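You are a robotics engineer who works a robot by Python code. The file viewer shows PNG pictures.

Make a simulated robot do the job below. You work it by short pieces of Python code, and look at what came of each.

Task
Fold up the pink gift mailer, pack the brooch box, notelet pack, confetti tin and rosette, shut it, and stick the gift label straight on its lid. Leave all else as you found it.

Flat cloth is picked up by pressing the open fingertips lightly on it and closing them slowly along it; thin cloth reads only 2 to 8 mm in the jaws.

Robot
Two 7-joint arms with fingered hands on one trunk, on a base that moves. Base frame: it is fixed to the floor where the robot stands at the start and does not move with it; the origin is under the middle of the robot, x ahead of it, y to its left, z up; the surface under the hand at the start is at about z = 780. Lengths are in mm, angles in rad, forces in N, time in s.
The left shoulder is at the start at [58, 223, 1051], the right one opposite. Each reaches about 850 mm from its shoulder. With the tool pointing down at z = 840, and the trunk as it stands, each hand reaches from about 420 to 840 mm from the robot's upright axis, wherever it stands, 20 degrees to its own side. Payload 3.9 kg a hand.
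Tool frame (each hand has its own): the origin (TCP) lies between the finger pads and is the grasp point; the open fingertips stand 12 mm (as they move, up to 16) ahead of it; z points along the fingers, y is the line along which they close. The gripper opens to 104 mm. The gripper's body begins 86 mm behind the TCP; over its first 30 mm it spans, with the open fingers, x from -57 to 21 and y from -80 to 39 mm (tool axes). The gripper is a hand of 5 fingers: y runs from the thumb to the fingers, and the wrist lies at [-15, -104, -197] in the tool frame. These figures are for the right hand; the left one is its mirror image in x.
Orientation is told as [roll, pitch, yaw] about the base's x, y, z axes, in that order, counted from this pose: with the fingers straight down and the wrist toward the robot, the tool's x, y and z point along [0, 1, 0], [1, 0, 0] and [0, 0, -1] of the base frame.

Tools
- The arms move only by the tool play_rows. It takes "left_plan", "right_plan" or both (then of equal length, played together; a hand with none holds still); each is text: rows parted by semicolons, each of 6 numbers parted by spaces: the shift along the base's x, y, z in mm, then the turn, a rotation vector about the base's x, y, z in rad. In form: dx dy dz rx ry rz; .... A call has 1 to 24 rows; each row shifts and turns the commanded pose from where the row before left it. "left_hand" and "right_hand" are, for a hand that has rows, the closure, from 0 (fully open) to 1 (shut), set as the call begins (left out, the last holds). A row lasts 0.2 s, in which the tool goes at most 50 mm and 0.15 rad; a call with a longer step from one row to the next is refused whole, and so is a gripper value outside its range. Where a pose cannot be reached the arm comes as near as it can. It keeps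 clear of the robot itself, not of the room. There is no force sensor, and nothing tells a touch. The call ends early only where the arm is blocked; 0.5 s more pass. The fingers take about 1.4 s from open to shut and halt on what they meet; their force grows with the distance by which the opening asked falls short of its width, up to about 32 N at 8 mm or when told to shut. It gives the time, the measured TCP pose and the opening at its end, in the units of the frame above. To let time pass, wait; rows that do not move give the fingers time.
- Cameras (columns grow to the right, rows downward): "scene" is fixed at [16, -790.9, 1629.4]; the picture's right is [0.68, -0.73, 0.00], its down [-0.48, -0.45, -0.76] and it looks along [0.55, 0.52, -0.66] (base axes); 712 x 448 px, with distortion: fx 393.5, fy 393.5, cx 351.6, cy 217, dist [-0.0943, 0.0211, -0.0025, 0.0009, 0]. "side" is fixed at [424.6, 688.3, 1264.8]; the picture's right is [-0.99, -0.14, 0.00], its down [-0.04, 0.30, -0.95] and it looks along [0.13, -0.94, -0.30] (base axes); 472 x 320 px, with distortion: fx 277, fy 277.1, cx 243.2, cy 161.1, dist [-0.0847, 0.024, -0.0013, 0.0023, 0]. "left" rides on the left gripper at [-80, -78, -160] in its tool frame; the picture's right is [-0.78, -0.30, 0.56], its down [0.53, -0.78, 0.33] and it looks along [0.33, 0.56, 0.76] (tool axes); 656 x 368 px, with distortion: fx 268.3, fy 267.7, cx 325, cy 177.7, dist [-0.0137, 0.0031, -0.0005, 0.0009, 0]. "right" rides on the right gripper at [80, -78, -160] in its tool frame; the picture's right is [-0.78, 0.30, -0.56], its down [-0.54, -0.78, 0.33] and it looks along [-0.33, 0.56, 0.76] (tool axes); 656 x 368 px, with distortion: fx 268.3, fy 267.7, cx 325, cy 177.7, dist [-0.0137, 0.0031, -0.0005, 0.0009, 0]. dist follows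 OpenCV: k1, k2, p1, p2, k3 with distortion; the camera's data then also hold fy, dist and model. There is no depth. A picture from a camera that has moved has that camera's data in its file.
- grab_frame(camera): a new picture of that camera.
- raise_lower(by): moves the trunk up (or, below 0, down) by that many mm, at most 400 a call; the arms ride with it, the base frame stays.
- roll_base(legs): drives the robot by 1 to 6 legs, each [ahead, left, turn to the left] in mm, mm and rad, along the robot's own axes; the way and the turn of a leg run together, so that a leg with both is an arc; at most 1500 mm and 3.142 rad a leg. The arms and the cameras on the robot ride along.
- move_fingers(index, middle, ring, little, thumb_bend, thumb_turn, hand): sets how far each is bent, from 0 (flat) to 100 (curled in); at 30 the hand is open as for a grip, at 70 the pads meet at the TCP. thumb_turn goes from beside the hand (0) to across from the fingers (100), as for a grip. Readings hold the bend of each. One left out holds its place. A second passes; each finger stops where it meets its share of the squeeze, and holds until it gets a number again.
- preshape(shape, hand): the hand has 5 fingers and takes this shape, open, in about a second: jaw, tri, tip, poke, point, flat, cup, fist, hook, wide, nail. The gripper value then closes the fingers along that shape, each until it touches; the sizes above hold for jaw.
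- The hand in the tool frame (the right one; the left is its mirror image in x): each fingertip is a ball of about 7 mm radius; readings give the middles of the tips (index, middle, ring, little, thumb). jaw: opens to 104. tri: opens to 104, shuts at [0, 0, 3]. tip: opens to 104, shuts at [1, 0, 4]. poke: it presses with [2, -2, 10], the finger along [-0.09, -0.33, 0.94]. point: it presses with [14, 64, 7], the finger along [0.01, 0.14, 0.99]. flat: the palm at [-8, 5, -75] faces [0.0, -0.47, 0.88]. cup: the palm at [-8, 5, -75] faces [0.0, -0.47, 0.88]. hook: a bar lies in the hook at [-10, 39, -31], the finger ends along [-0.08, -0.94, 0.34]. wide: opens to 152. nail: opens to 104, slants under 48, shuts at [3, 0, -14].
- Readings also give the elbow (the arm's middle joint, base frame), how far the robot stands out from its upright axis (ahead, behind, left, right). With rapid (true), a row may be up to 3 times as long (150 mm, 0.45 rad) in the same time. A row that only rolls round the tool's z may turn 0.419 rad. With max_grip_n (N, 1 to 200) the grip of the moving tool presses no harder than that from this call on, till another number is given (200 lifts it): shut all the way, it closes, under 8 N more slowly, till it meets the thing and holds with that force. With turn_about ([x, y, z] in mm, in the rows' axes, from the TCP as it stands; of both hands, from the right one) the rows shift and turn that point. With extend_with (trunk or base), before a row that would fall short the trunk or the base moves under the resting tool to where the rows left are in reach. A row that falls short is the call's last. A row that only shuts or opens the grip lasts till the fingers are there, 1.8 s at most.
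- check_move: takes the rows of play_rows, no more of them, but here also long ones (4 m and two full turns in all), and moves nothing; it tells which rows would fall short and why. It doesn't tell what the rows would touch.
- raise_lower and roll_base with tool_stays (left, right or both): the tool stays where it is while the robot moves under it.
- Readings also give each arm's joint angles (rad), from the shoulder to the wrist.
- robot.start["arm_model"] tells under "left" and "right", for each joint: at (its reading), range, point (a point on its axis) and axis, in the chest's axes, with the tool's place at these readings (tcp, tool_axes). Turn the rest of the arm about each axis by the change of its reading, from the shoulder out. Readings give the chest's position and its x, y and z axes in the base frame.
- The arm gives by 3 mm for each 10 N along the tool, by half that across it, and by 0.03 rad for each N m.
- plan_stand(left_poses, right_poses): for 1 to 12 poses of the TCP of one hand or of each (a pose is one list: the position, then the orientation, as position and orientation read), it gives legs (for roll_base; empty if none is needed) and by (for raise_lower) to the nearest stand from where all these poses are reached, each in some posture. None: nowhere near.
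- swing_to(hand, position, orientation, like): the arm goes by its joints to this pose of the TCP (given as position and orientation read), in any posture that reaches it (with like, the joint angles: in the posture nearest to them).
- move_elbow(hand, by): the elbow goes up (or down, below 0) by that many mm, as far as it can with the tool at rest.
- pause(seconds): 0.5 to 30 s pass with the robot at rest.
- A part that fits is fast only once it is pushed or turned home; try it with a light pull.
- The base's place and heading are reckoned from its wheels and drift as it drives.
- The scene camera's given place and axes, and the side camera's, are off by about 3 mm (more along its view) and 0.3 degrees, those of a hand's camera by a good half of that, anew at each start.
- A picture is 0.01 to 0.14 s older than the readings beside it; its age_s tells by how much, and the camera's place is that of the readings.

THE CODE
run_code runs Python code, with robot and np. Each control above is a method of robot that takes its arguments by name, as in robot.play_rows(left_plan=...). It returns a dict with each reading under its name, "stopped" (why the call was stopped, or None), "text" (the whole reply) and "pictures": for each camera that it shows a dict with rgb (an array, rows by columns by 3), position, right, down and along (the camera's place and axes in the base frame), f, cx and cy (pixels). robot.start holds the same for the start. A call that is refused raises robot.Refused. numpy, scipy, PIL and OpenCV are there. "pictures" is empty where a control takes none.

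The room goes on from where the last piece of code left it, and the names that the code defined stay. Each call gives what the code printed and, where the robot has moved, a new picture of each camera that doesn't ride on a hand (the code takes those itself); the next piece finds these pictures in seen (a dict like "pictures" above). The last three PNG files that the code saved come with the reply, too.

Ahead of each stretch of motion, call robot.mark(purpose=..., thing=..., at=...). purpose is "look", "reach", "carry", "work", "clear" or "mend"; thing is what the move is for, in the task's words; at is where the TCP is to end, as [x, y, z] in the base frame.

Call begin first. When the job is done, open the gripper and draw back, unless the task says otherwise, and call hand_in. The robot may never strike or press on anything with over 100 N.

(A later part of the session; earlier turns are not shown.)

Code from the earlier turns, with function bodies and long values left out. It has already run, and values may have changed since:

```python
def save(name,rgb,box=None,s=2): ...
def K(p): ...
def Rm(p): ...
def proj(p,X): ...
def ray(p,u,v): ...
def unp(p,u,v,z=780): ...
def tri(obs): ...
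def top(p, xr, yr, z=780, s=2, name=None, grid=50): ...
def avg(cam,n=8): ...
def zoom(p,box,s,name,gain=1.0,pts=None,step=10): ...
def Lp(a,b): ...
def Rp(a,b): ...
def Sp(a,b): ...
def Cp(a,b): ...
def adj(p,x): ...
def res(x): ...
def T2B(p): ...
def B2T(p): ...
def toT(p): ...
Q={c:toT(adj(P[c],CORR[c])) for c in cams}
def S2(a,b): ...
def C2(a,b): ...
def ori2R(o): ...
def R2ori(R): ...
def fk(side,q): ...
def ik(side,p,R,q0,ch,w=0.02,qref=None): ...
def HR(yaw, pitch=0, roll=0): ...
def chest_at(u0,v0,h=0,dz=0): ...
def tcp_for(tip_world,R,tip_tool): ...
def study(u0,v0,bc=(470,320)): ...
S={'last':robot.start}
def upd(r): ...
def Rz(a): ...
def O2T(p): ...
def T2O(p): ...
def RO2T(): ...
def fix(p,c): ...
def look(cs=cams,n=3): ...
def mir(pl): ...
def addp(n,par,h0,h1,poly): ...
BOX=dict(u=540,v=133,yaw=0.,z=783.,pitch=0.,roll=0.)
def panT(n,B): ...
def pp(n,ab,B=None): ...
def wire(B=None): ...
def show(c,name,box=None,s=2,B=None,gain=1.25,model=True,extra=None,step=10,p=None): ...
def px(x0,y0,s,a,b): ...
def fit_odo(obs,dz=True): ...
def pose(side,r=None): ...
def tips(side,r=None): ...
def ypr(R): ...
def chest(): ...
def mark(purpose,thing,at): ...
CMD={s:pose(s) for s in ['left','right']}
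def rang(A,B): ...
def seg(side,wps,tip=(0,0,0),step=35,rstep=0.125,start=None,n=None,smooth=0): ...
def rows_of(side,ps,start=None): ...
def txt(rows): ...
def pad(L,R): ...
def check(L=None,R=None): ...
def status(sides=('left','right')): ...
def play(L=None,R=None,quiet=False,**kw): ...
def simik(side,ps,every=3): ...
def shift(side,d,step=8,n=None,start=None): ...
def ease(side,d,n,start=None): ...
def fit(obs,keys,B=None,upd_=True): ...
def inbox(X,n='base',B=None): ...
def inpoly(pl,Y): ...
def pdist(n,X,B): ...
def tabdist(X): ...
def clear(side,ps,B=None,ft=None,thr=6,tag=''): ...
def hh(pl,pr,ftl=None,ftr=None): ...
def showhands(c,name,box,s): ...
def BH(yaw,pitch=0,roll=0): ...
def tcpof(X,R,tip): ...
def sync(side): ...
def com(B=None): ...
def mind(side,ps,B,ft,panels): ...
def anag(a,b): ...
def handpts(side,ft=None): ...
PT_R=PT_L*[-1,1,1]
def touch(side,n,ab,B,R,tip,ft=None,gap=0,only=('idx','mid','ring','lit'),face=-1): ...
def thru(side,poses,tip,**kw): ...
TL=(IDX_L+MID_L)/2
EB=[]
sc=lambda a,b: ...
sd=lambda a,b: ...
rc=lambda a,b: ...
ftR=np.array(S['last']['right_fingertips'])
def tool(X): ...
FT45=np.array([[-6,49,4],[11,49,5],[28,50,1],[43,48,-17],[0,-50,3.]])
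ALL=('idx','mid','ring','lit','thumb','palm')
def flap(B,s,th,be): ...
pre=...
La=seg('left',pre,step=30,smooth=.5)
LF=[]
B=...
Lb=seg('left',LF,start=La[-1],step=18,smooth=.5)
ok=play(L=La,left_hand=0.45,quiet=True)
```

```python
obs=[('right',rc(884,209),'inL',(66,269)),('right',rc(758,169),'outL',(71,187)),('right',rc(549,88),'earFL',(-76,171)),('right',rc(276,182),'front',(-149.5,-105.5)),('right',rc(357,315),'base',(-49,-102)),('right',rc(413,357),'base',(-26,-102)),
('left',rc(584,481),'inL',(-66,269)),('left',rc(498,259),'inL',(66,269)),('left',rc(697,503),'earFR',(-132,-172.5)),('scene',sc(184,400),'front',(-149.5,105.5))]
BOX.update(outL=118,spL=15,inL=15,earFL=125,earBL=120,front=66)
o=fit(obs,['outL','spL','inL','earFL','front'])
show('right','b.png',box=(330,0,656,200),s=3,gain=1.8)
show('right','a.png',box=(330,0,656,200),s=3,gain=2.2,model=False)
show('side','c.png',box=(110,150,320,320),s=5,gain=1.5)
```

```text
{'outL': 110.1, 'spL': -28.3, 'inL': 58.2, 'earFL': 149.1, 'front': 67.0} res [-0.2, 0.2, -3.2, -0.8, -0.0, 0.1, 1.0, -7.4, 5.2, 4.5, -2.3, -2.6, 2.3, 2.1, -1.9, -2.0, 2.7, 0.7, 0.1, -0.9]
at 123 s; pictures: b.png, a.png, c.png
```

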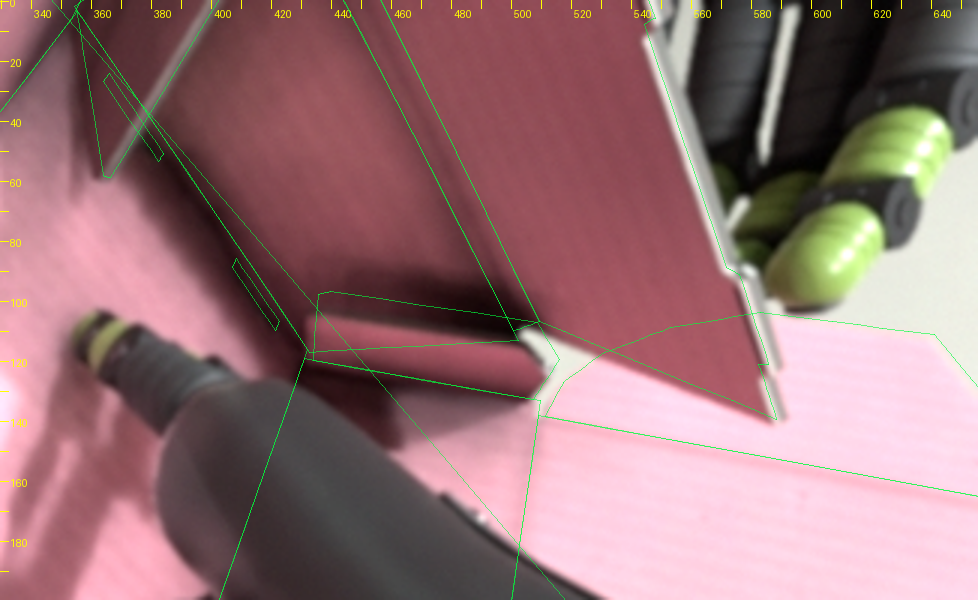

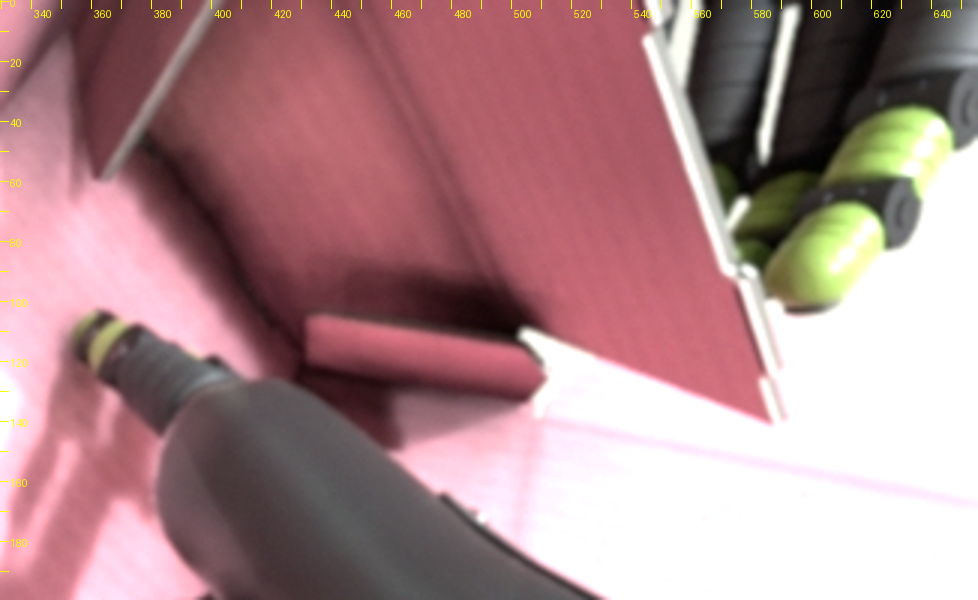

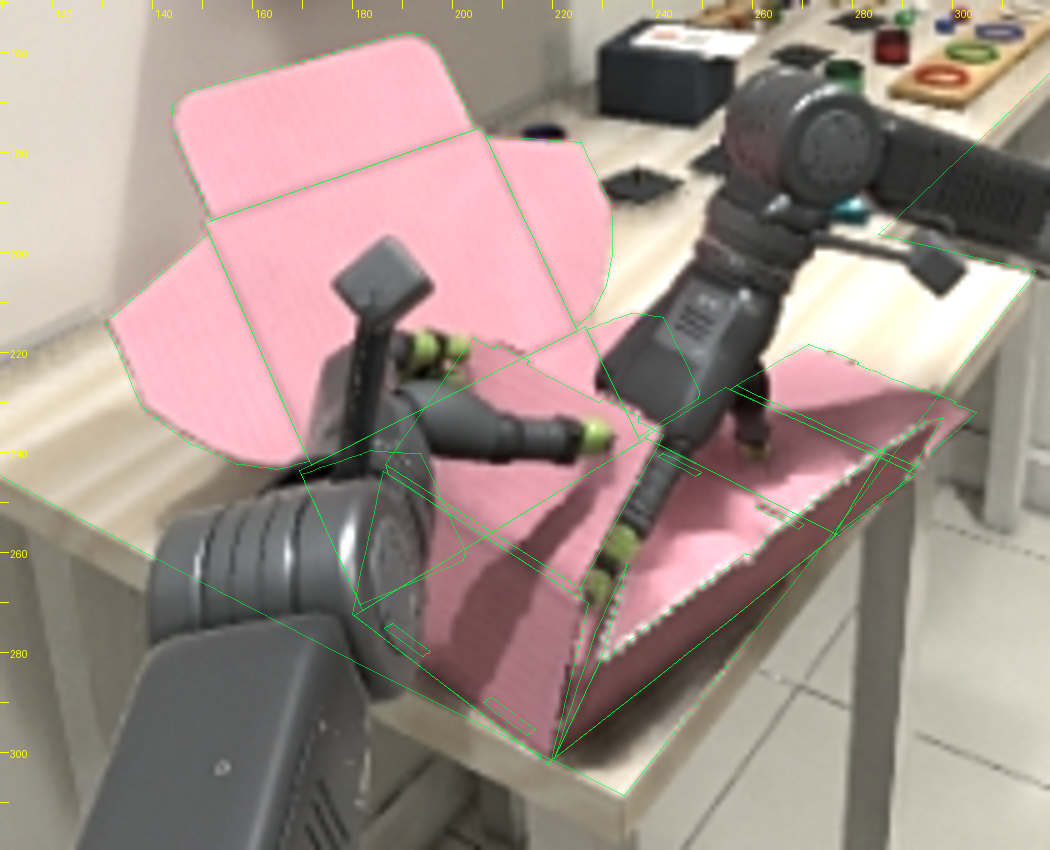

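```python
Bold=dict(BOX,u=438.3,v=310.5,yaw=3.2)
for p,R in EB: print(inbox(p+R@TL,B=Bold).round(0),ypr(R))
FT45=np.array(S['last']['left_fingertips'])
Bnow=dict(BOX,outL=109,spL=15,inL=15,earFL=145,earBL=135)
Bn=dict(BOX,outL=59,spL=15,inL=15,earFL=83,earBL=80)
Bup=dict(Bn,front=90,back=90,lid=0)
for hd,a0,b0 in [(0,-5,-5),(-15,-7,-5),(-25,-8,-5)]:
    ps=(pp('base',(a0,b0,12)),BH(hd,0,0))
    print(hd,[inbox(ps[0]+ps[1]@t).round(0).tolist() for t in FT45]); clear('left',ps,Bup,FT45,thr=15)
TR=TL*[-1,1,1]
Lst=(pp('base',(-7,-5,12)),BH(-15,0,0))
for ph,th,yw,pt,h,r_ in [(-5,54,96,-8,28,48),(20,58,96,-8,28,48),(45,60,94,-10,28,48),(70,58,92,-12,28,48),(95,55,90,-14,26,50),(120,53,90,-16,25,52),(145,51,88,-18,24,52),(166,50,86,-20,24,52)]:
    B=dict(Bn,back=th,earBR=ph)
    ps=touch('right','earBR',(71.3+h,-104-r_),B,BH(yw,pt),TR,PT_R)
    clear('right',ps,B,PT_R,thr=8,tag=f'{ph} TR {inbox(ps[0]+ps[1]@TR).round(0)} {[inbox(ps[0]+ps[1]@t,"earBR",B).round(0).tolist() for t in PT_R[:2]]} {hh(Lst,ps,FT45,PT_R)}')
for ph,th,yw,pt,h,r_ in [(0,67,80,-12,34,44),(25,73,82,-12,32,44),(50,76,84,-12,30,45),(75,75,86,-12,28,47),(100,69,88,-14,26,50),(125,62,90,-16,24,52),(145,58,90,-18,23,52),(163,55,90,-20,23,52)]:
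    B=dict(Bn,front=th,earFR=ph,earBR=82)
    ps=touch('right','earFR',(-71.3-h,-105.5-r_),B,BH(yw,pt),TR,PT_R)
    clear('right',ps,B,PT_R,thr=8,tag=f'{ph} TR {inbox(ps[0]+ps[1]@TR).round(0)} {hh(Lst,ps,FT45,PT_R)}')
```

```text
[106. 146.  12.] [-84.5  -2.    0. ]
[ 81. 149.  23.] [-84.5  -6.    0. ]
[ 57. 139.  34.] [-84.5 -10.    0. ]
[ 44. 118.  39.] [-84.5 -12.   -0. ]
[ 41. 101.  41.] [-86.5 -13.    0. ]
[43. 84. 40.] [-86.5 -14.    0. ]
[51. 69. 36.] [-84.5 -14.   -0. ]
0 [[44.0, -11.0, 8.0], [44.0, 5.0, 8.0], [45.0, 22.0, 13.0], [41.0, 37.0, 26.0], [-54.0, -5.0, 9.0]]
 | base:thumbTIP -0i; front:thumbB -4i; back:midP 0i; TABLE:thumbTIP 3
-15 [[39.0, -24.0, 8.0], [43.0, -8.0, 8.0], [48.0, 8.0, 13.0], [49.0, 24.0, 26.0], [-54.0, 7.0, 9.0]]
 | base:thumbTIP -0i; front:thumbB -8i; back:ringP 2i; TABLE:thumbTIP 3
-25 [[34.0, -31.0, 8.0], [40.0, -16.0, 8.0], [49.0, -2.0, 13.0], [52.0, 14.0, 26.0], [-53.0, 15.0, 9.0]]
 | base:thumbTIP -0i; front:thumbB -7i; back:ringP 2i; TABLE:thumbTIP 3
-5 TR [ 121. -149.   -1.] [[96.0, -157.0, -26.0], [102.0, -147.0, -47.0]] idxP-idxTIP 132 | earBR:idxP 0o; TABLE:thumbTIP -8
20 TR [  88. -156.   23.] [[97.0, -161.0, -12.0], [102.0, -143.0, -27.0]] idxP-midTIP 118 | earBR:idxD 0o
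45 TR [  63. -146.   37.] [[97.0, -163.0, -8.0], [101.0, -141.0, -15.0]] idxP-midTIP 100 | earBR:idxTIP 0o
70 TR [  50. -129.   46.] [[97.0, -164.0, -10.0], [102.0, -140.0, -8.0]] idxP-midTIP 81 | earBR:midTIP 0o
95 TR [  44. -113.   51.] [[94.0, -164.0, -19.0], [100.0, -144.0, -8.0]] idxP-midTIP 65 | earBR:midTIP 0o
120 TR [ 44. -93.  52.] [[93.0, -163.0, -26.0], [99.0, -149.0, -8.0]] idxP-midTIP 45 | earBR:midTIP 0o
145 TR [ 51. -72.  47.] [[92.0, -159.0, -30.0], [99.0, -153.0, -8.0]] idxP-midTIP 27 | earBR:midTIP 0o
166 TR [ 63. -58.  39.] [[92.0, -156.0, -31.0], [99.0, -156.0, -8.0]] idxP-idxTIP 18 | earBR:midTIP 0o
0 TR [-108. -149.   22.] thumbB-midTIP 131 | earFR:midP 0o
25 TR [ -78. -153.   31.] cam-idxP 129 | earFR:midTIP 0o
50 TR [ -56. -147.   35.] palm-midTIP 124 | earFR:midTIP 0o
75 TR [ -38. -131.   38.] idxP-midTIP 101 | earFR:midTIP 0o
100 TR [ -33. -107.   43.] idxP-midTIP 77 | earFR:midTIP 0o
125 TR [-40. -83.  44.] palm-midTIP 61 | earFR:idxTIP 0o
145 TR [-51. -69.  40.] thumbB-midTIP 49 | earFR:idxTIP 0o
163 TR [-62. -60.  35.] thumbB-midTIP 39 | earFR:idxTIP 0o
at 123 s; pictures: none, as the robot has not moved
```

```python
def EBRposes(Bb):
    out=[]
    for ph,th,yw,pt,h,r_ in [(20,57,98,-8,30,46),(45,60,96,-10,28,48),(70,58,92,-12,28,50),(95,55,90,-14,26,52),(120,53,90,-16,25,54),(145,51,88,-18,24,54),(167,50,86,-20,24,54)]:
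        out.append(touch('right','earBR',(71.3+h,-104-r_),dict(Bb,back=th,earBR=ph),BH(yw,pt),TR,PT_R))
    return out
def EFRposes(Bb):
    out=[]
    for ph,th,yw,pt,h,r_ in [(0,67,80,-12,36,44),(25,73,82,-12,32,44),(50,76,84,-12,30,45),(75,75,86,-12,28,47),(100,69,88,-14,26,50),(125,62,90,-16,24,52),(145,58,90,-18,23,52),(163,55,90,-20,23,52)]:
        out.append(touch('right','earFR',(-71.3-h,-105.5-r_),dict(Bb,front=th,earFR=ph),BH(yw,pt),TR,PT_R))
    return out
EBR=EBRposes(Bn); EFR=EFRposes(Bn)
for hd,a0,b0 in [(-40,-3,10),(-50,-5,12),(-60,-6,14),(-75,-8,15)]:
    ps=(pp('base',(a0,b0,12)),BH(hd,0,0))
    print(hd,[inbox(ps[0]+ps[1]@t).round(0).tolist() for t in FT45],[hh(ps,e_,FT45,PT_R) for e_ in EBR[-3:]+EFR[-3:]]); clear('left',ps,Bup,FT45,thr=20)
    for ph in (120,140,160): clear('left',ps,dict(Bn,earBR=ph,earFR=ph,front=60,back=52),FT45,thr=12,tag='   %d'%ph)
```

```text
-40 [[30.0, -26.0, 8.0], [41.0, -13.0, 8.0], [53.0, -2.0, 13.0], [60.0, 13.0, 26.0], [-41.0, 41.0, 9.0]] ['idxP-midTIP 41', 'idxP-idxTIP 26', 'idxP-idxTIP 15', 'idxP-midTIP 60', 'idxP-midTIP 60', 'idxP-midD 66']
 | base:thumbTIP -0i; front:thumbB 3i; back:litP -2i; lid:litP 11i; TABLE:thumbTIP 3
   120 | base:thumbTIP -0i; TABLE:thumbTIP 3
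   140 | base:thumbTIP -0i; earBR:idxP 12i; TABLE:thumbTIP 3
   160 | base:thumbTIP -0i; TABLE:thumbTIP 3
-50 [[22.0, -29.0, 8.0], [34.0, -19.0, 8.0], [48.0, -9.0, 13.0], [57.0, 4.0, 26.0], [-37.0, 49.0, 9.0]] ['midP-midTIP 40', 'midP-midTIP 22', 'midP-idxTIP 12', 'idxP-midTIP 52', 'idxP-midTIP 53', 'idxP-midD 59']
 | base:thumbTIP -0i; front:thumbB 6i; back:litP 1i; lid:litP 11i; TABLE:thumbTIP 3
   120 | base:thumbTIP -0i; TABLE:thumbTIP 3
   140 | base:thumbTIP -0i; earBR:midP 10i; TABLE:thumbTIP 3
   160 | base:thumbTIP -0i; TABLE:thumbTIP 3
-60 [[13.0, -31.0, 8.0], [27.0, -23.0, 8.0], [42.0, -16.0, 13.0], [54.0, -5.0, 26.0], [-31.0, 56.0, 9.0]] ['midP-midTIP 36', 'midP-idxTIP 21', 'midP-idxTIP 10', 'idxP-midTIP 43', 'idxP-midTIP 44', 'idxP-midD 51']
 | base:thumbTIP -0i; front:thumbB 12i; back:litP 4i; lid:litP 12i; inL:wrist 18i; TABLE:thumbTIP 3
   120 | base:thumbTIP -0i; TABLE:thumbTIP 3
   140 | base:thumbTIP -0i; earBR:midP 8i; TABLE:thumbTIP 3
   160 | base:thumbTIP -0i; TABLE:thumbTIP 3
-75 [[-1.0, -34.0, 8.0], [15.0, -29.0, 8.0], [31.0, -27.0, 13.0], [45.0, -19.0, 26.0], [-21.0, 62.0, 9.0]] ['midP-idxTIP 37', 'midP-idxTIP 20', 'ringP-idxTIP 13', 'idxP-midTIP 30', 'idxP-midTIP 29', 'idxD-midTIP 36']
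 | base:thumbTIP -0i; back:litP 13i; lid:litP 16i; inL:wrist 14i; TABLE:thumbTIP 3
   120 | base:thumbTIP -0i; TABLE:thumbTIP 3
   140 | base:thumbTIP -0i; earBR:ringD 11i; TABLE:thumbTIP 3
   160 | base:thumbTIP -0i; TABLE:thumbTIP 3
at 123 s; pictures: none, as the robot has not moved
```

```python
BOX.update(Bn); BOX.update(front=67)
kL=[(pp('base',(0,85,148)),BH(0,0,-65)),(pp('base',(0,112,170)),BH(-4,0,-52)),(pp('base',(-4,104,196)),BH(-17,0,-30)),(pp('base',(-8,55,172)),BH(-44,0,-9)),(pp('base',(-10,22,105)),BH(-60,-2,0)),(pp('base',(-10,16,26)),BH(-60,-2.5,0))]
Lr=seg('left',kL,step=30,rstep=.135,smooth=.7); Lr+=ease('left',[0,0,-24],3,start=Lr[-1])
kR=[(pp('base',(6,10,35)),BH(92,-11,-6)),(pp('base',(15,-70,62)),BH(94,-10,-2)),(pp('base',(55,-165,66)),BH(98,-9,0)),(pp('base',(105,-200,48)),BH(100,-8,0)),(pp('base',(138,-182,26)),BH(100,-8,0)),(pp('base',(132,-156,21)),BH(100,-8,0))]
w=3
Rr_=[CMD['right']]*w+seg('right',kR,TR,n=len(Lr)-w-1,step=35,smooth=.7)
print(len(Lr),len(Rr_))
for i in range(3,len(Lr)):
    r_=Rr_[min(i,len(Rr_)-1)]
    clear('left',Lr[i],BOX,FT45,thr=6,tag=f'{i} L {inbox(Lr[i][0]).round(0)} {hh(Lr[i],r_,FT45,PT_R)}'); clear('right',r_,BOX,PT_R,thr=6,tag=f'      R {inbox(r_[0]+r_[1]@TR).round(0)}')
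t=check(L=Lr,R=Rr_)
```

```text
19 18
3 L [ -1. 110. 178.] idxTIP-palm 159 | inL:litD 5i
      R [ 3. 15. 17.] | 
4 L [ -2. 107. 186.] idxTIP-midP 157 | 
      R [ 6.  2. 34.] | 
5 L [ -4. 104. 193.] idxTIP-midP 162 | 
      R [  9. -18.  45.] | 
6 L [ -5.  97. 192.] idxTIP-midD 164 | 
      R [ 12. -41.  52.] | 
7 L [ -5.  86. 187.] idxTIP-midD 161 | 
      R [ 15. -64.  59.] | 
8 L [ -6.  75. 182.] idxTIP-midTIP 159 | 
      R [ 22. -87.  62.] | 
9 L [ -7.  64. 176.] idxTIP-midTIP 160 | 
      R [  31. -109.   64.] | 
10 L [ -8.  52. 164.] idxTIP-midTIP 159 | 
      R [  41. -132.   65.] | 
11 L [ -9.  39. 140.] idxTIP-midTIP 154 | 
      R [  51. -153.   65.] | 
12 L [-10.  27. 113.] midD-midTIP 154 | 
      R [  66. -171.   62.] | 
13 L [-10.  21.  85.] midP-midTIP 155 | 
      R [  84. -185.   56.] | 
14 L [-10.  18.  56.] midP-midTIP 160 | 
      R [ 103. -193.   47.] | 
15 L [-10.  16.  26.] midP-midTIP 162 | 
      R [ 121. -190.   37.] | 
16 L [-10.  16.  20.] midP-idxTIP 156 | base:midTIP 6i
      R [ 132. -176.   27.] | 
17 L [-10.  16.   8.] midP-idxTIP 139 | base:midTIP -6i; TABLE:midTIP -3
      R [ 132. -156.   21.] | earBR:idxD 3o
18 L [-10.  16.   2.] midP-idxTIP 138 | base:thumbTIP -8i; TABLE:idxTIP -7
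      R [ 132. -156.   21.] | earBR:idxD 3o
every row is in reach
left fingertips at the last pose, as now bent (base frame): [[539.0, 69.0, 778.0], [556.0, 68.0, 778.0], [572.0, 66.0, 782.0], [587.0, 69.0, 797.0], [550.0, 167.0, 784.0]]
right fingertips at the last pose, as now bent (base frame): [[557.0, -103.0, 808.0], [582.0, -103.0, 802.0], [551.0, -208.0, 860.0], [561.0, -213.0, 865.0], [503.0, -254.0, 804.0]]
at 123 s; pictures: scene, side
```

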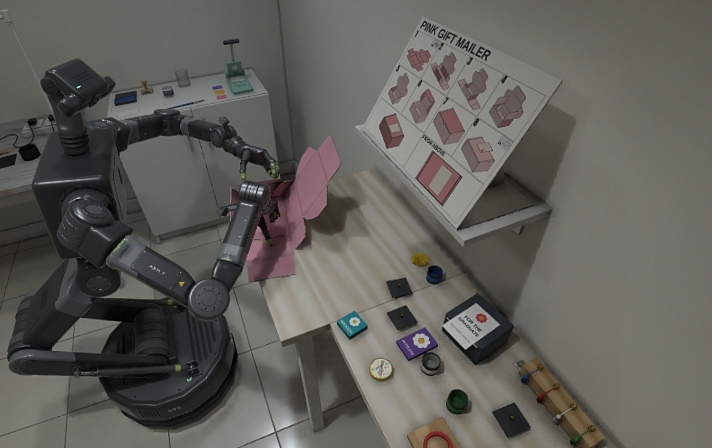

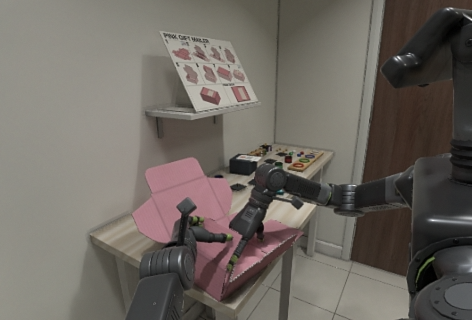

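```python
w=5
Rr_=[CMD['right']]*w+seg('right',kR,TR,n=len(Lr)-w,step=35,smooth=.7)
mark('reach','floor and back-right ear of the pink gift mailer',Lr[-1][0])
play(L=Lr,R=Rr_)
look()
show('left','c.png',s=1.5)
show('right','b.png',s=1.5)
show('side','a.png',box=(110,150,320,320),s=5,gain=1.5)
```

```text
left tcp [459.  315.3 794. ] [-70.6  -0.5   0.3] err [ 4.1 -1.2  9. ] [-1.8 -1.   0.3] q [ 1.5   0.48 -1.44  1.72  1.37 -0.98 -0.01] gap 80.6 bend [38.0, 39.0, 38.0, 41.0, 39.0, 99.0]
   tips [[469.8, 268.2, 788.7], [484.8, 273.6, 791.1], [501.3, 278.2, 793.9], [514.3, 285.4, 807.9], [442.5, 361.5, 791.0]]
right tcp [558.5  17.9 795.7] [89.5 -7.6  0. ] err [-2.1  0.7  0.3] [ 0.4 -0.   0.4] q [ 1.29  0.62 -0.69  0.96  1.43 -1.74 -1.37] gap 144.3 bend [0.0, 0.0, 100.0, 100.0, 15.0, 97.0]
   tips [[547.9, 116.4, 807.6], [571.8, 125.0, 800.6], [582.4, 17.5, 858.3], [594.8, 16.8, 863.4], [556.6, -42.2, 803.1]]
at 127 s; pictures: scene, side, c.png, b.png, a.png
```

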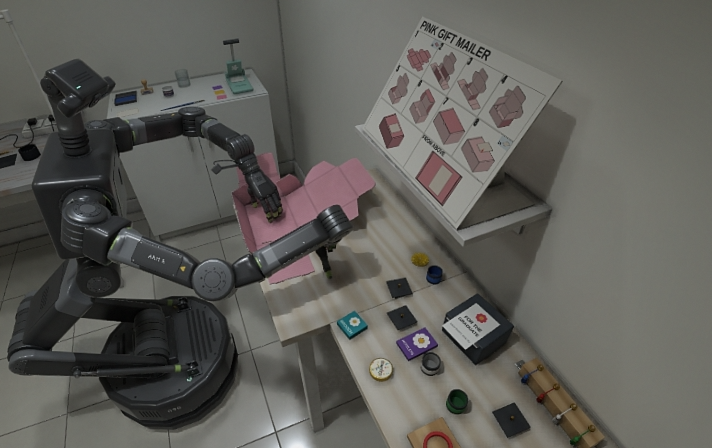

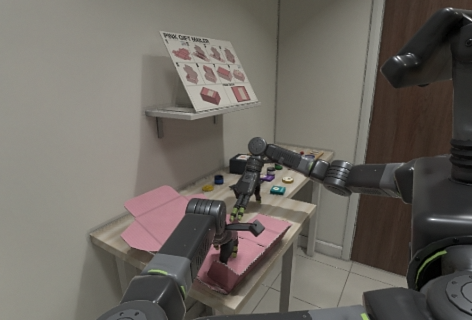

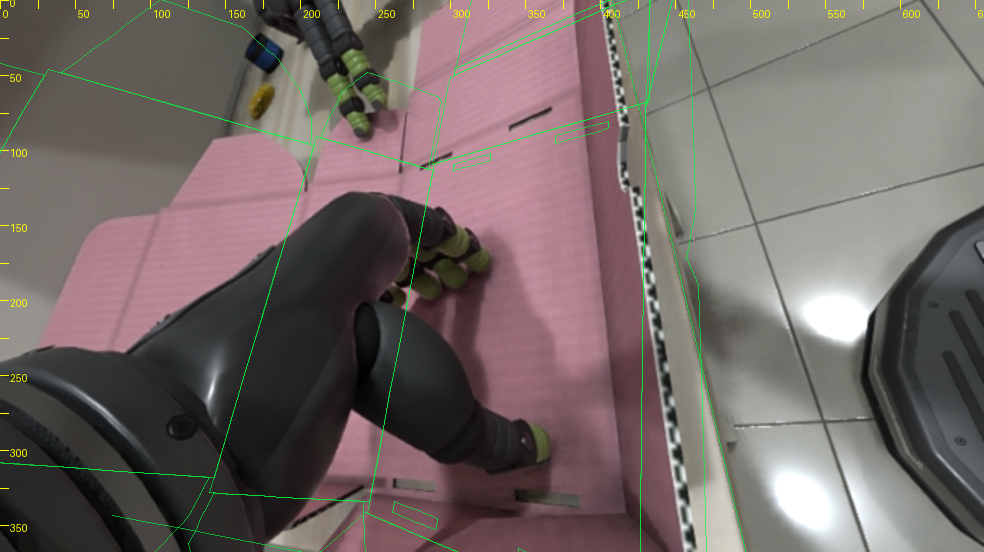

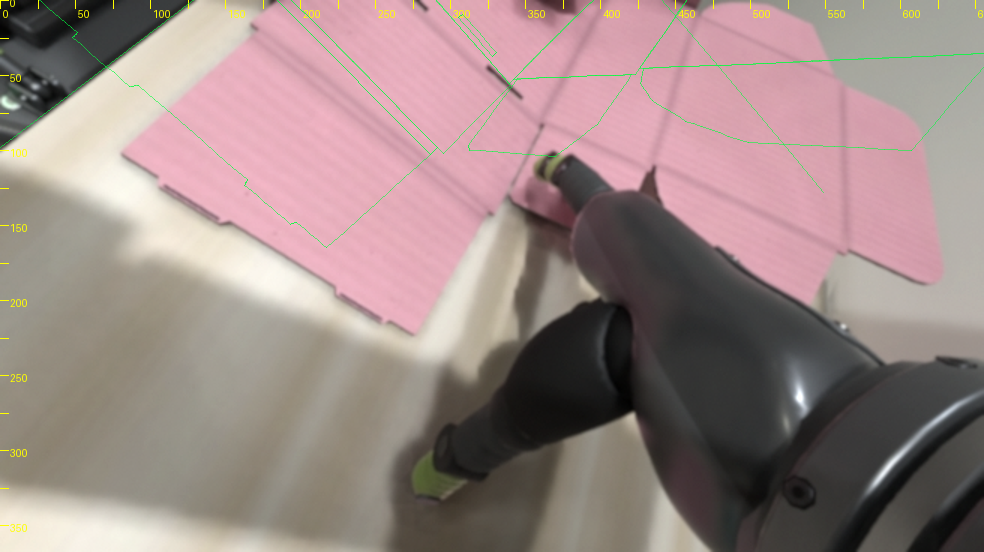

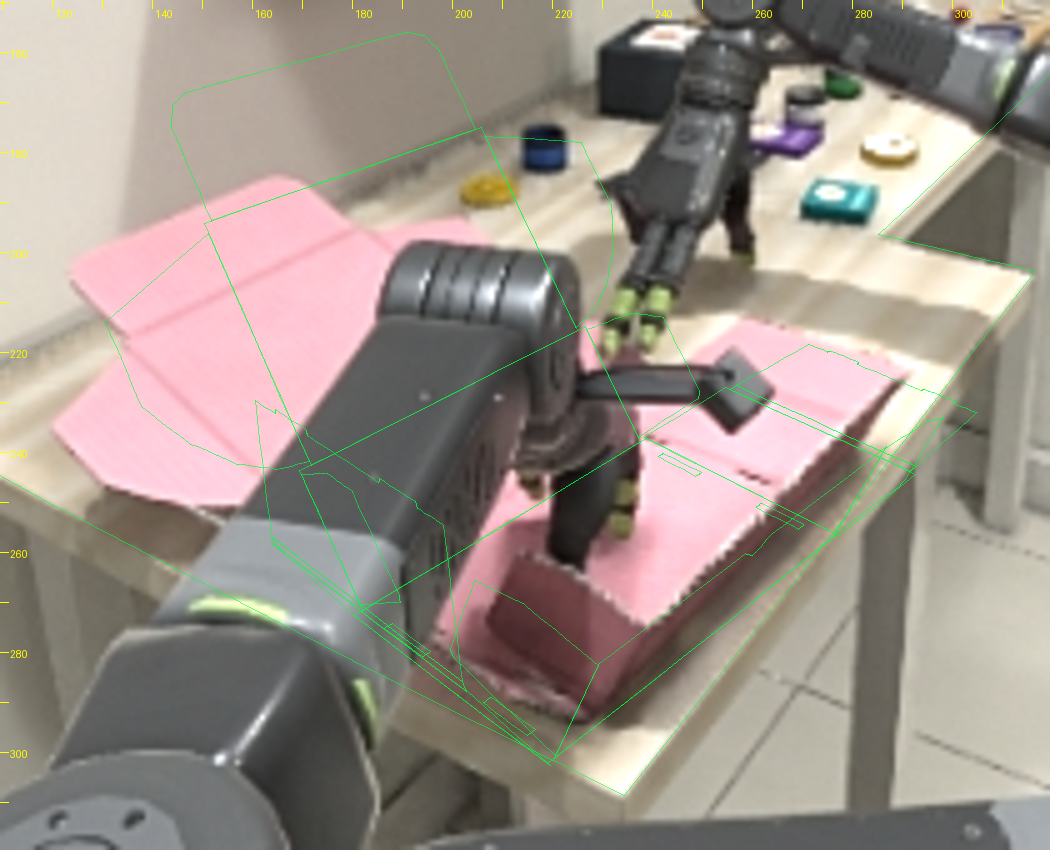

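```python
obs=[('right',rc(122,153),'inR',(-66,-269)),('right',rc(415,335),'inR',(66,-269)),('right',rc(494,213),'outR',(73,-187)),('right',rc(251,28),'outR',(-73,-187)),('right',rc(488,67),'base',(26,-102)),('right',rc(521,97),'base',(49,-102)),('right',rc(654,168),'back',(149,-102)),('right',rc(846,251),'lid',(288,-94)),('right',rc(843,85),'lid',(288,94)),('right',rc(510,199),'earBR',(76,-171)),
('left',rc(551,108),'base',(-49,-102)),('left',rc(510,128),'base',(-26,-102)),('left',rc(451,154),'base',(26,-102)),('left',rc(420,168),'base',(49,-102)),('left',rc(578,501),'base',(-49,102)),('left',rc(516,496),'base',(-26,102)),('left',rc(394,483),'base',(49,102)),('left',rc(626,513),'base',(-71.3,107)),('left',rc(622,188),'front',(-149.5,10)),
('side',sd(640,623),'front',(-149.5,105.5)),('side',sd(525,556),'earFL',(-132,172.5)),('side',sd(487,626),'earFL',(-76,171)),('side',sd(128,340),'lid',(288,94)),('side',sd(355,228),'lid',(288,-94)),('side',sd(745,319),'inR',(66,-269)),('side',sd(55,430),'dustL',(257,166))]
BOX.update(u=485,v=280,yaw=2,back=25)
fit(obs,['u','v','yaw','front','back','lid','earBR','earFL'])
show('left','c.png',s=1.5)
show('right','b.png',s=1.5)
show('scene','a.png',box=(210,120,390,300),s=5.5,gain=1.5)
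print([inbox(t).round(0) for t in tips('left')],[inbox(t,'earBR').round(0) for t in tips('right')])
```

```text
{'u': 477.0, 'v': 278.7, 'yaw': -2.7, 'front': 67.0, 'back': 24.9, 'lid': -3.3, 'earBR': -1.1, 'earFL': 86.2} res [-1.6, -0.3, 0.7, 1.8, 1.4, 2.6, 0.5, -3.9, 2.8, 2.9, -1.1, 0.0, 0.1, -0.0, 0.5, 1.3, 0.2, 0.6, 1.1, 0.2, -2.4, 1.4, 2.7, -2.0, -1.3, 0.1, 2.7, -1.8, -4.8, 0.9, 3.3, 0.8, 2.1, 0.6, 1.5, 7.0, 0.0, -4.1, 0.9, -0.9, -2.3, -1.6, -0.4, -0.5, -0.0, -0.1, 1.2, -0.1, 0.9, -0.6, -0.9, -0.3]
[array([ -7., -11.,   6.]), array([ 8., -5.,  8.]), array([24.,  1., 11.]), array([37.,  8., 25.]), array([-38.,  81.,   8.])] [array([  88., -158.,   20.]), array([ 106., -149.,    4.]), array([ 145., -255.,   52.]), array([ 158., -255.,   51.]), array([ 101., -317.,   12.])]
at 127 s; pictures: c.png, b.png, a.png
```

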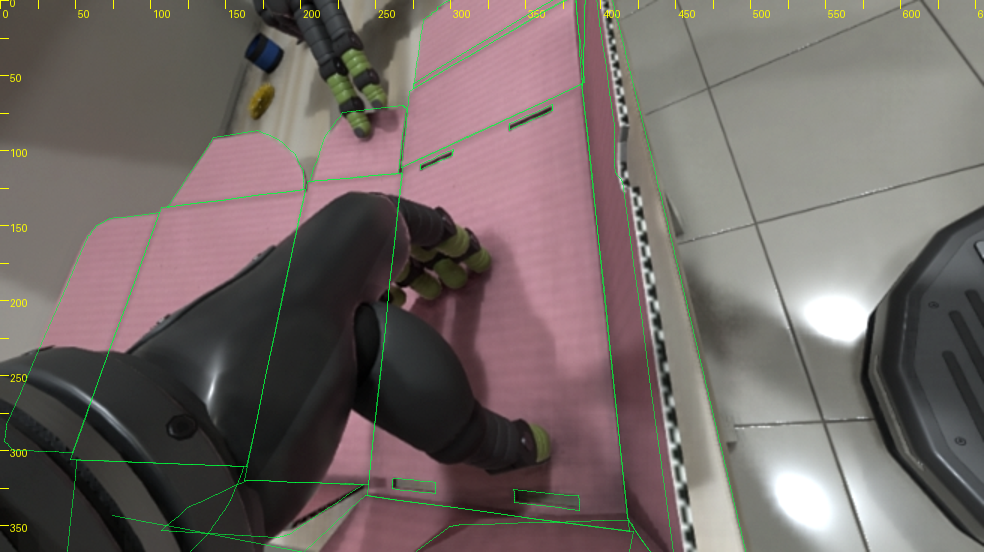

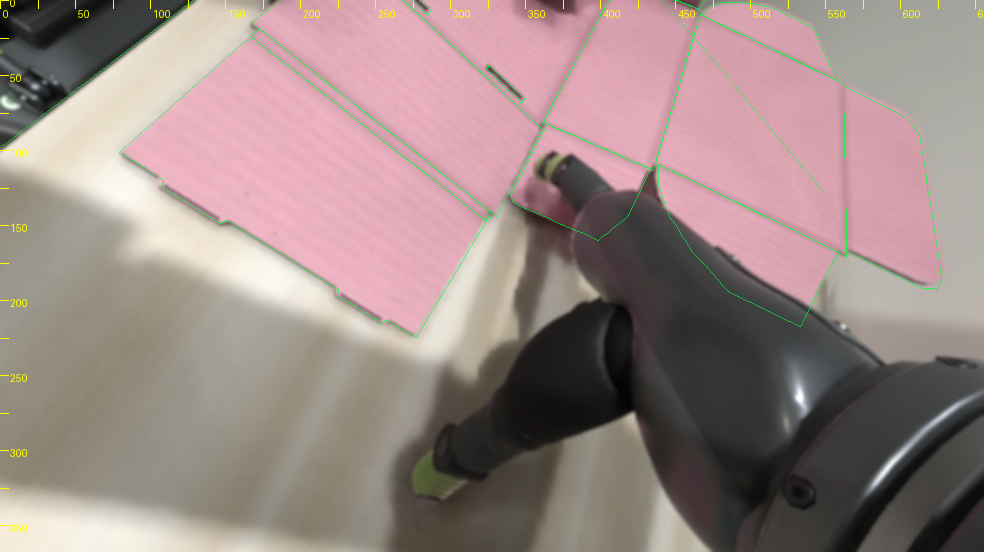

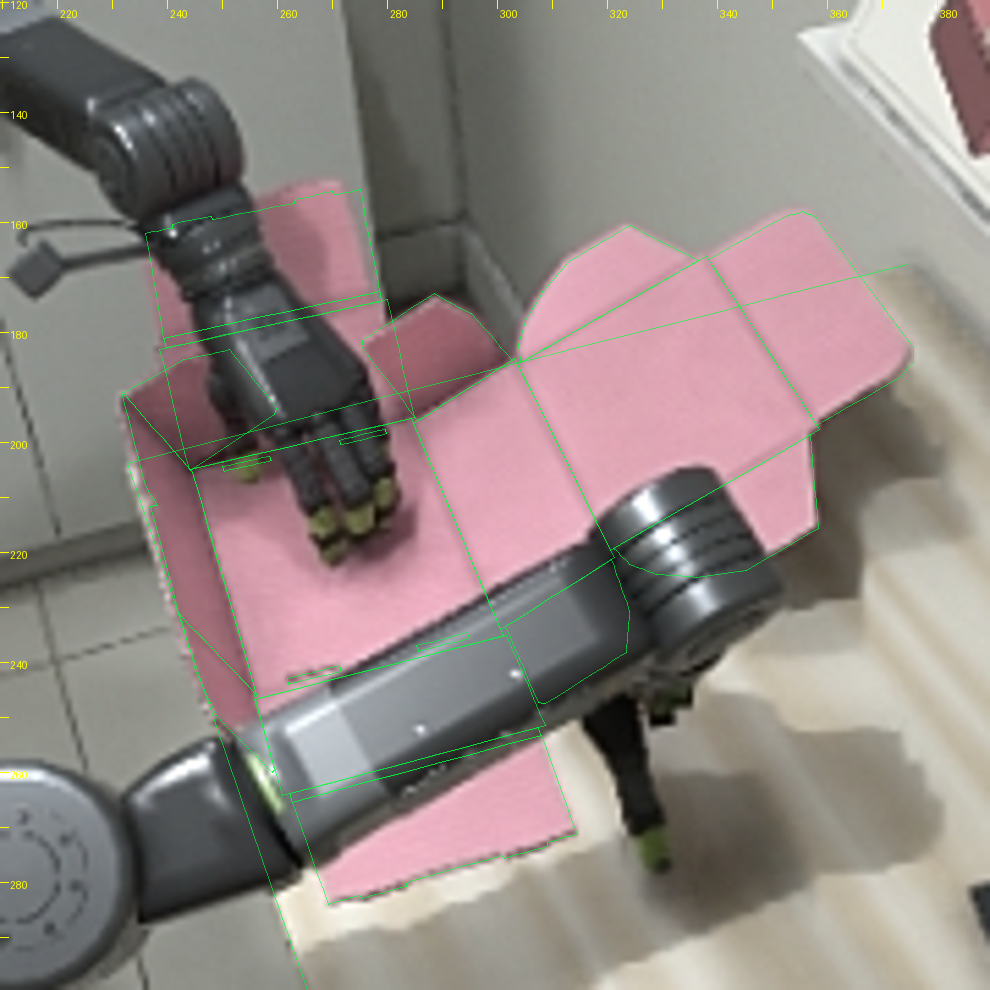

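```python
ftL=np.array(S['last']['left_fingertips'])
clear('left',pose('left'),dict(BOX,front=90,back=90,lid=0,outL=57),ftL,thr=20,tag='L vs upright walls')
ftR=np.array(S['last']['right_fingertips'])
kR=[(pp('base',(100,-170,48)),BH(90,-9,0)),(pp('base',(112,-205,52)),BH(87,-9,0)),(pp('base',(130,-208,30)),BH(85,-9,0)),(pp('base',(132,-192,14)),BH(85,-9,0))]
Rr_=seg('right',kR,TR,step=22,smooth=.5)
for p in Rr_: clear('right',p,dict(BOX,back=45),ftR,thr=12,tag=str(inbox(p[0]+p[1]@TR).round(0)))
t=check(R=Rr_); simik('right',Rr_,every=2)
```

```text
L vs upright walls | base:idxTIP -2i; front:thumbB 5i; earFL:thumbB 9i; inL:wrist 10i; TABLE:idxTIP 1
[  97. -164.   38.] | earBR:midD -7i
[ 103. -178.   49.] | earBR:midTIP -5i
[ 109. -196.   51.] | 
[ 119. -206.   44.] | 
[ 129. -205.   28.] | 
[ 132. -192.   14.] | TABLE:midTIP 4
every row is in reach
right fingertips at the last pose, as now bent (base frame): [[578.0, -153.0, 802.0], [604.0, -157.0, 795.0], [558.0, -256.0, 855.0], [569.0, -262.0, 860.0], [507.0, -295.0, 800.0]]
0 [ 1.34  0.62 -0.7   0.9   1.41 -1.75 -1.38] 0.0 elbow [279. -64. 961.] wrist [ 575.  -67. 1024.]
2 [ 1.4   0.63 -0.7   0.79  1.39 -1.77 -1.42] 0.0 elbow [281. -68. 978.] wrist [ 577.  -99. 1038.]
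4 [ 1.43  0.58 -0.72  0.63  1.36 -1.7  -1.49] 0.0 elbow [292. -55. 982.] wrist [ 588. -108. 1016.]
5 [ 1.41  0.56 -0.72  0.63  1.36 -1.67 -1.48] 0.0 elbow [293. -49. 974.] wrist [ 591.  -96. 1001.]
at 127 s; pictures: scene, side
```

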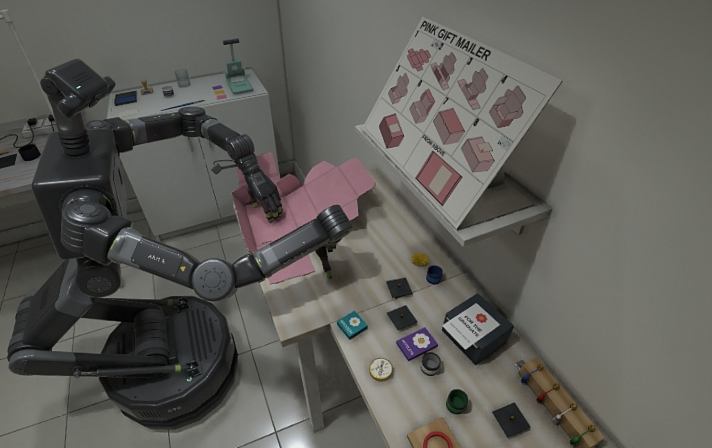

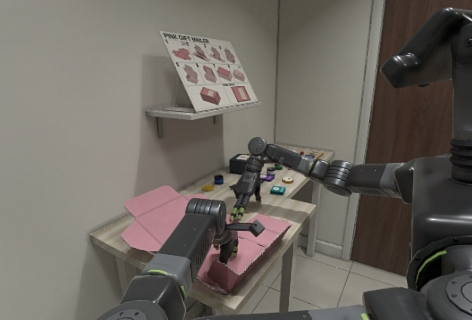

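```python
kR[-1]=(pp('base',(132,-194,17)),BH(85,-9,0))
Rr_=seg('right',kR,TR,step=22,smooth=.5)
mark('mend','back-right ear of the pink gift mailer',Rr_[-1][0])
play(R=Rr_)
look()
B=dict(BOX,back=42)
show('left','c.png',s=1.5,B=B)
show('right','b.png',s=1.5,B=B)
show('side','a.png',box=(110,150,320,320),s=5,gain=1.5,B=B)
```

```text
left tcp [459.  316.1 793.7] [-70.7  -0.3   0.5] err [ 4.1 -0.4  8.7] [-1.9 -1.2  0.2] q [ 1.5   0.49 -1.44  1.73  1.36 -0.98 -0.01] gap 81.6 bend [38.0, 39.0, 38.0, 41.0, 39.0, 99.0]
   tips [[469.3, 268.4, 789.6], [485.5, 274.4, 789.9], [501.1, 278.8, 793.9], [514.1, 286.0, 807.9], [442.5, 362.3, 790.5]]
right tcp [584.4 -23.  794.7] [82.3 -8.9 -0.3] err [-1.8  1.1  1.5] [ 0.1 -0.4  0.1] q [ 1.39  0.59 -0.69  0.7   1.35 -1.69 -1.45] gap 144.3 bend [0.0, 0.0, 100.0, 100.0, 15.0, 97.0]
   tips [[586.1, 76.3, 804.3], [610.2, 81.4, 797.1], [607.9, -24.9, 857.4], [620.1, -27.0, 862.6], [575.1, -82.2, 803.4]]
at 129 s; pictures: scene, side, c.png, b.png, a.png
```

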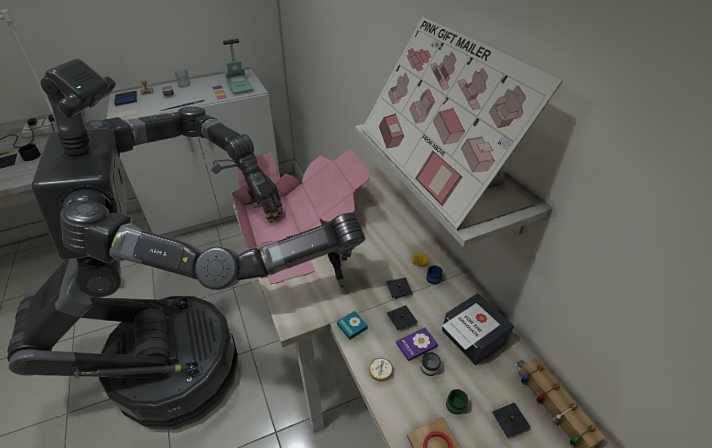

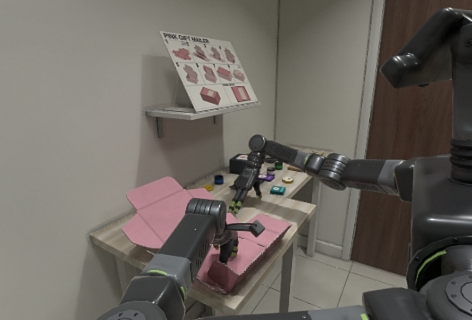

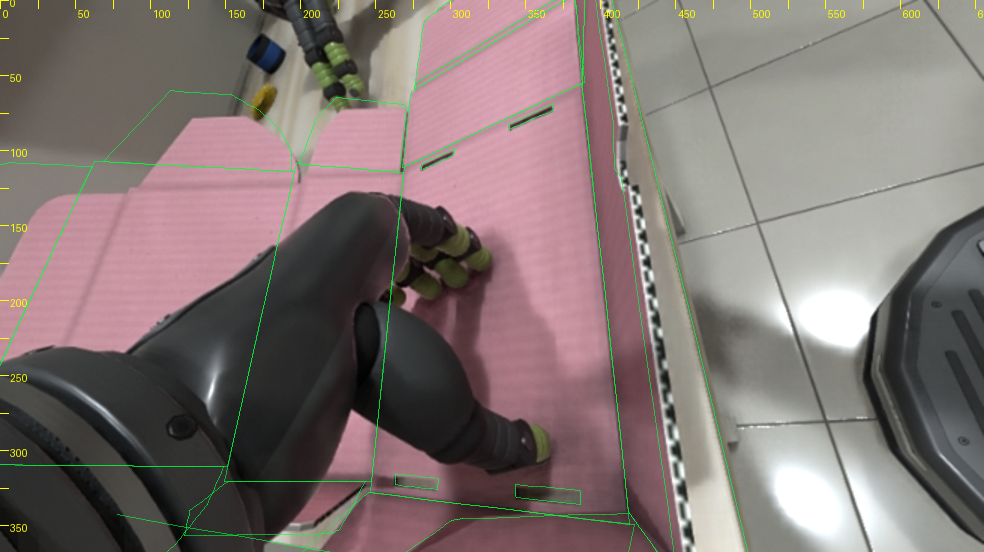

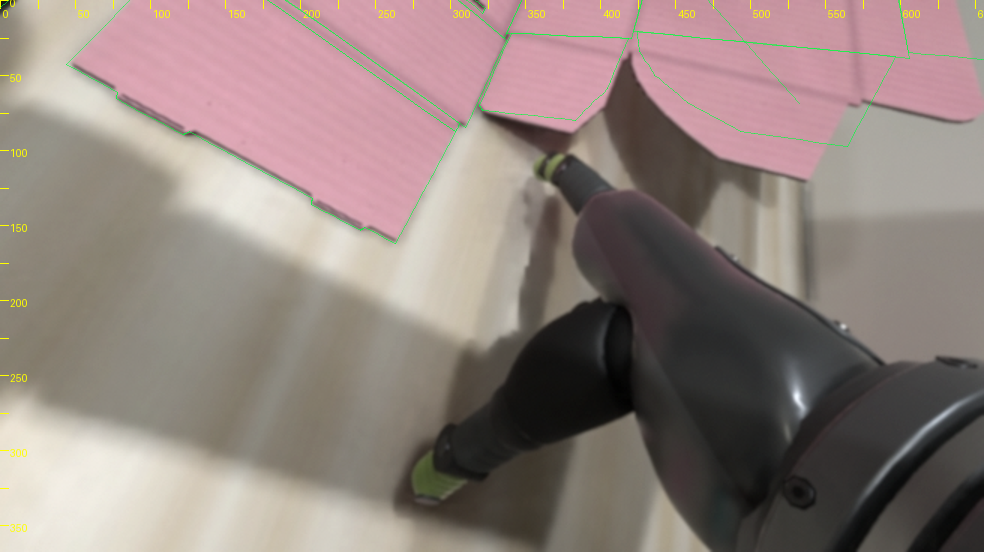

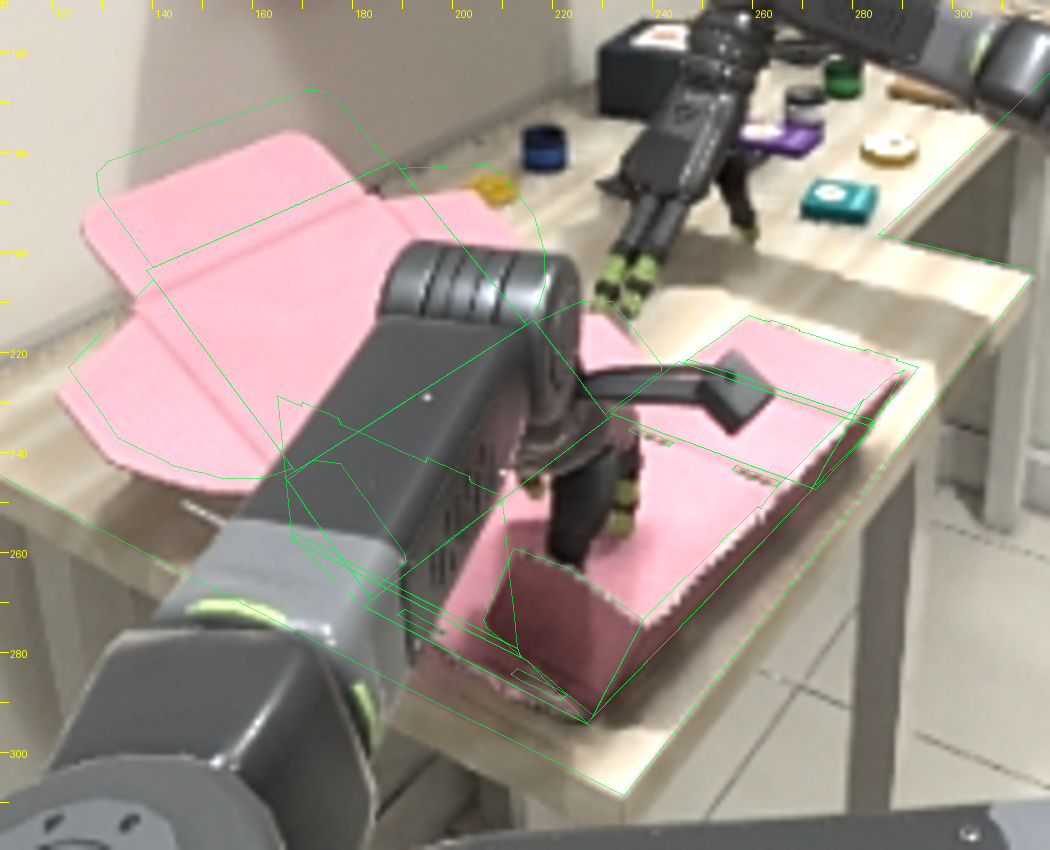

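```python
obs=[('right',rc(630,52),'back',(149,-102)),('right',rc(861,103),'lid',(288,-94)),('right',rc(572,133),'earBR',(131,-172.5)),('right',rc(808,180),'dustR',(257,-166)),('right',rc(73,66),'inR',(-66,-269)),('right',rc(396,241),'inR',(66,-269)),('right',rc(507,36),'base',(72,-106)),
('side',sd(140,305),'lid',(288,94)),('side',sd(368,196),'lid',(288,-94)),('side',sd(60,393),'dustL',(257,166)),('left',rc(193,118),'dustR',(257,-166)),('left',rc(299,178),'back',(149,-102))]
fit(obs,['back','lid','earBR'])
show('scene','a.png',box=(220,130,330,230),s=9,gain=1.5,model=False)
show('side','b.png',box=(150,230,270,320),s=8,gain=1.8,model=False)
show('left','c.png',box=(150,250,500,368),s=3,gain=1.8,model=False)
```

```text
{'back': 34.6, 'lid': -5.0, 'earBR': -2.7} res [-0.7, 0.0, -0.2, 0.4, 0.9, 0.1, 0.7, 2.0, -4.3, -1.1, -0.2, 1.9, -0.3, -0.2, -0.6, -0.6, 1.1, -0.5, -0.5, 0.4, -0.2, -1.1, 1.2, -2.7]
at 129 s; pictures: a.png, b.png, c.png
```

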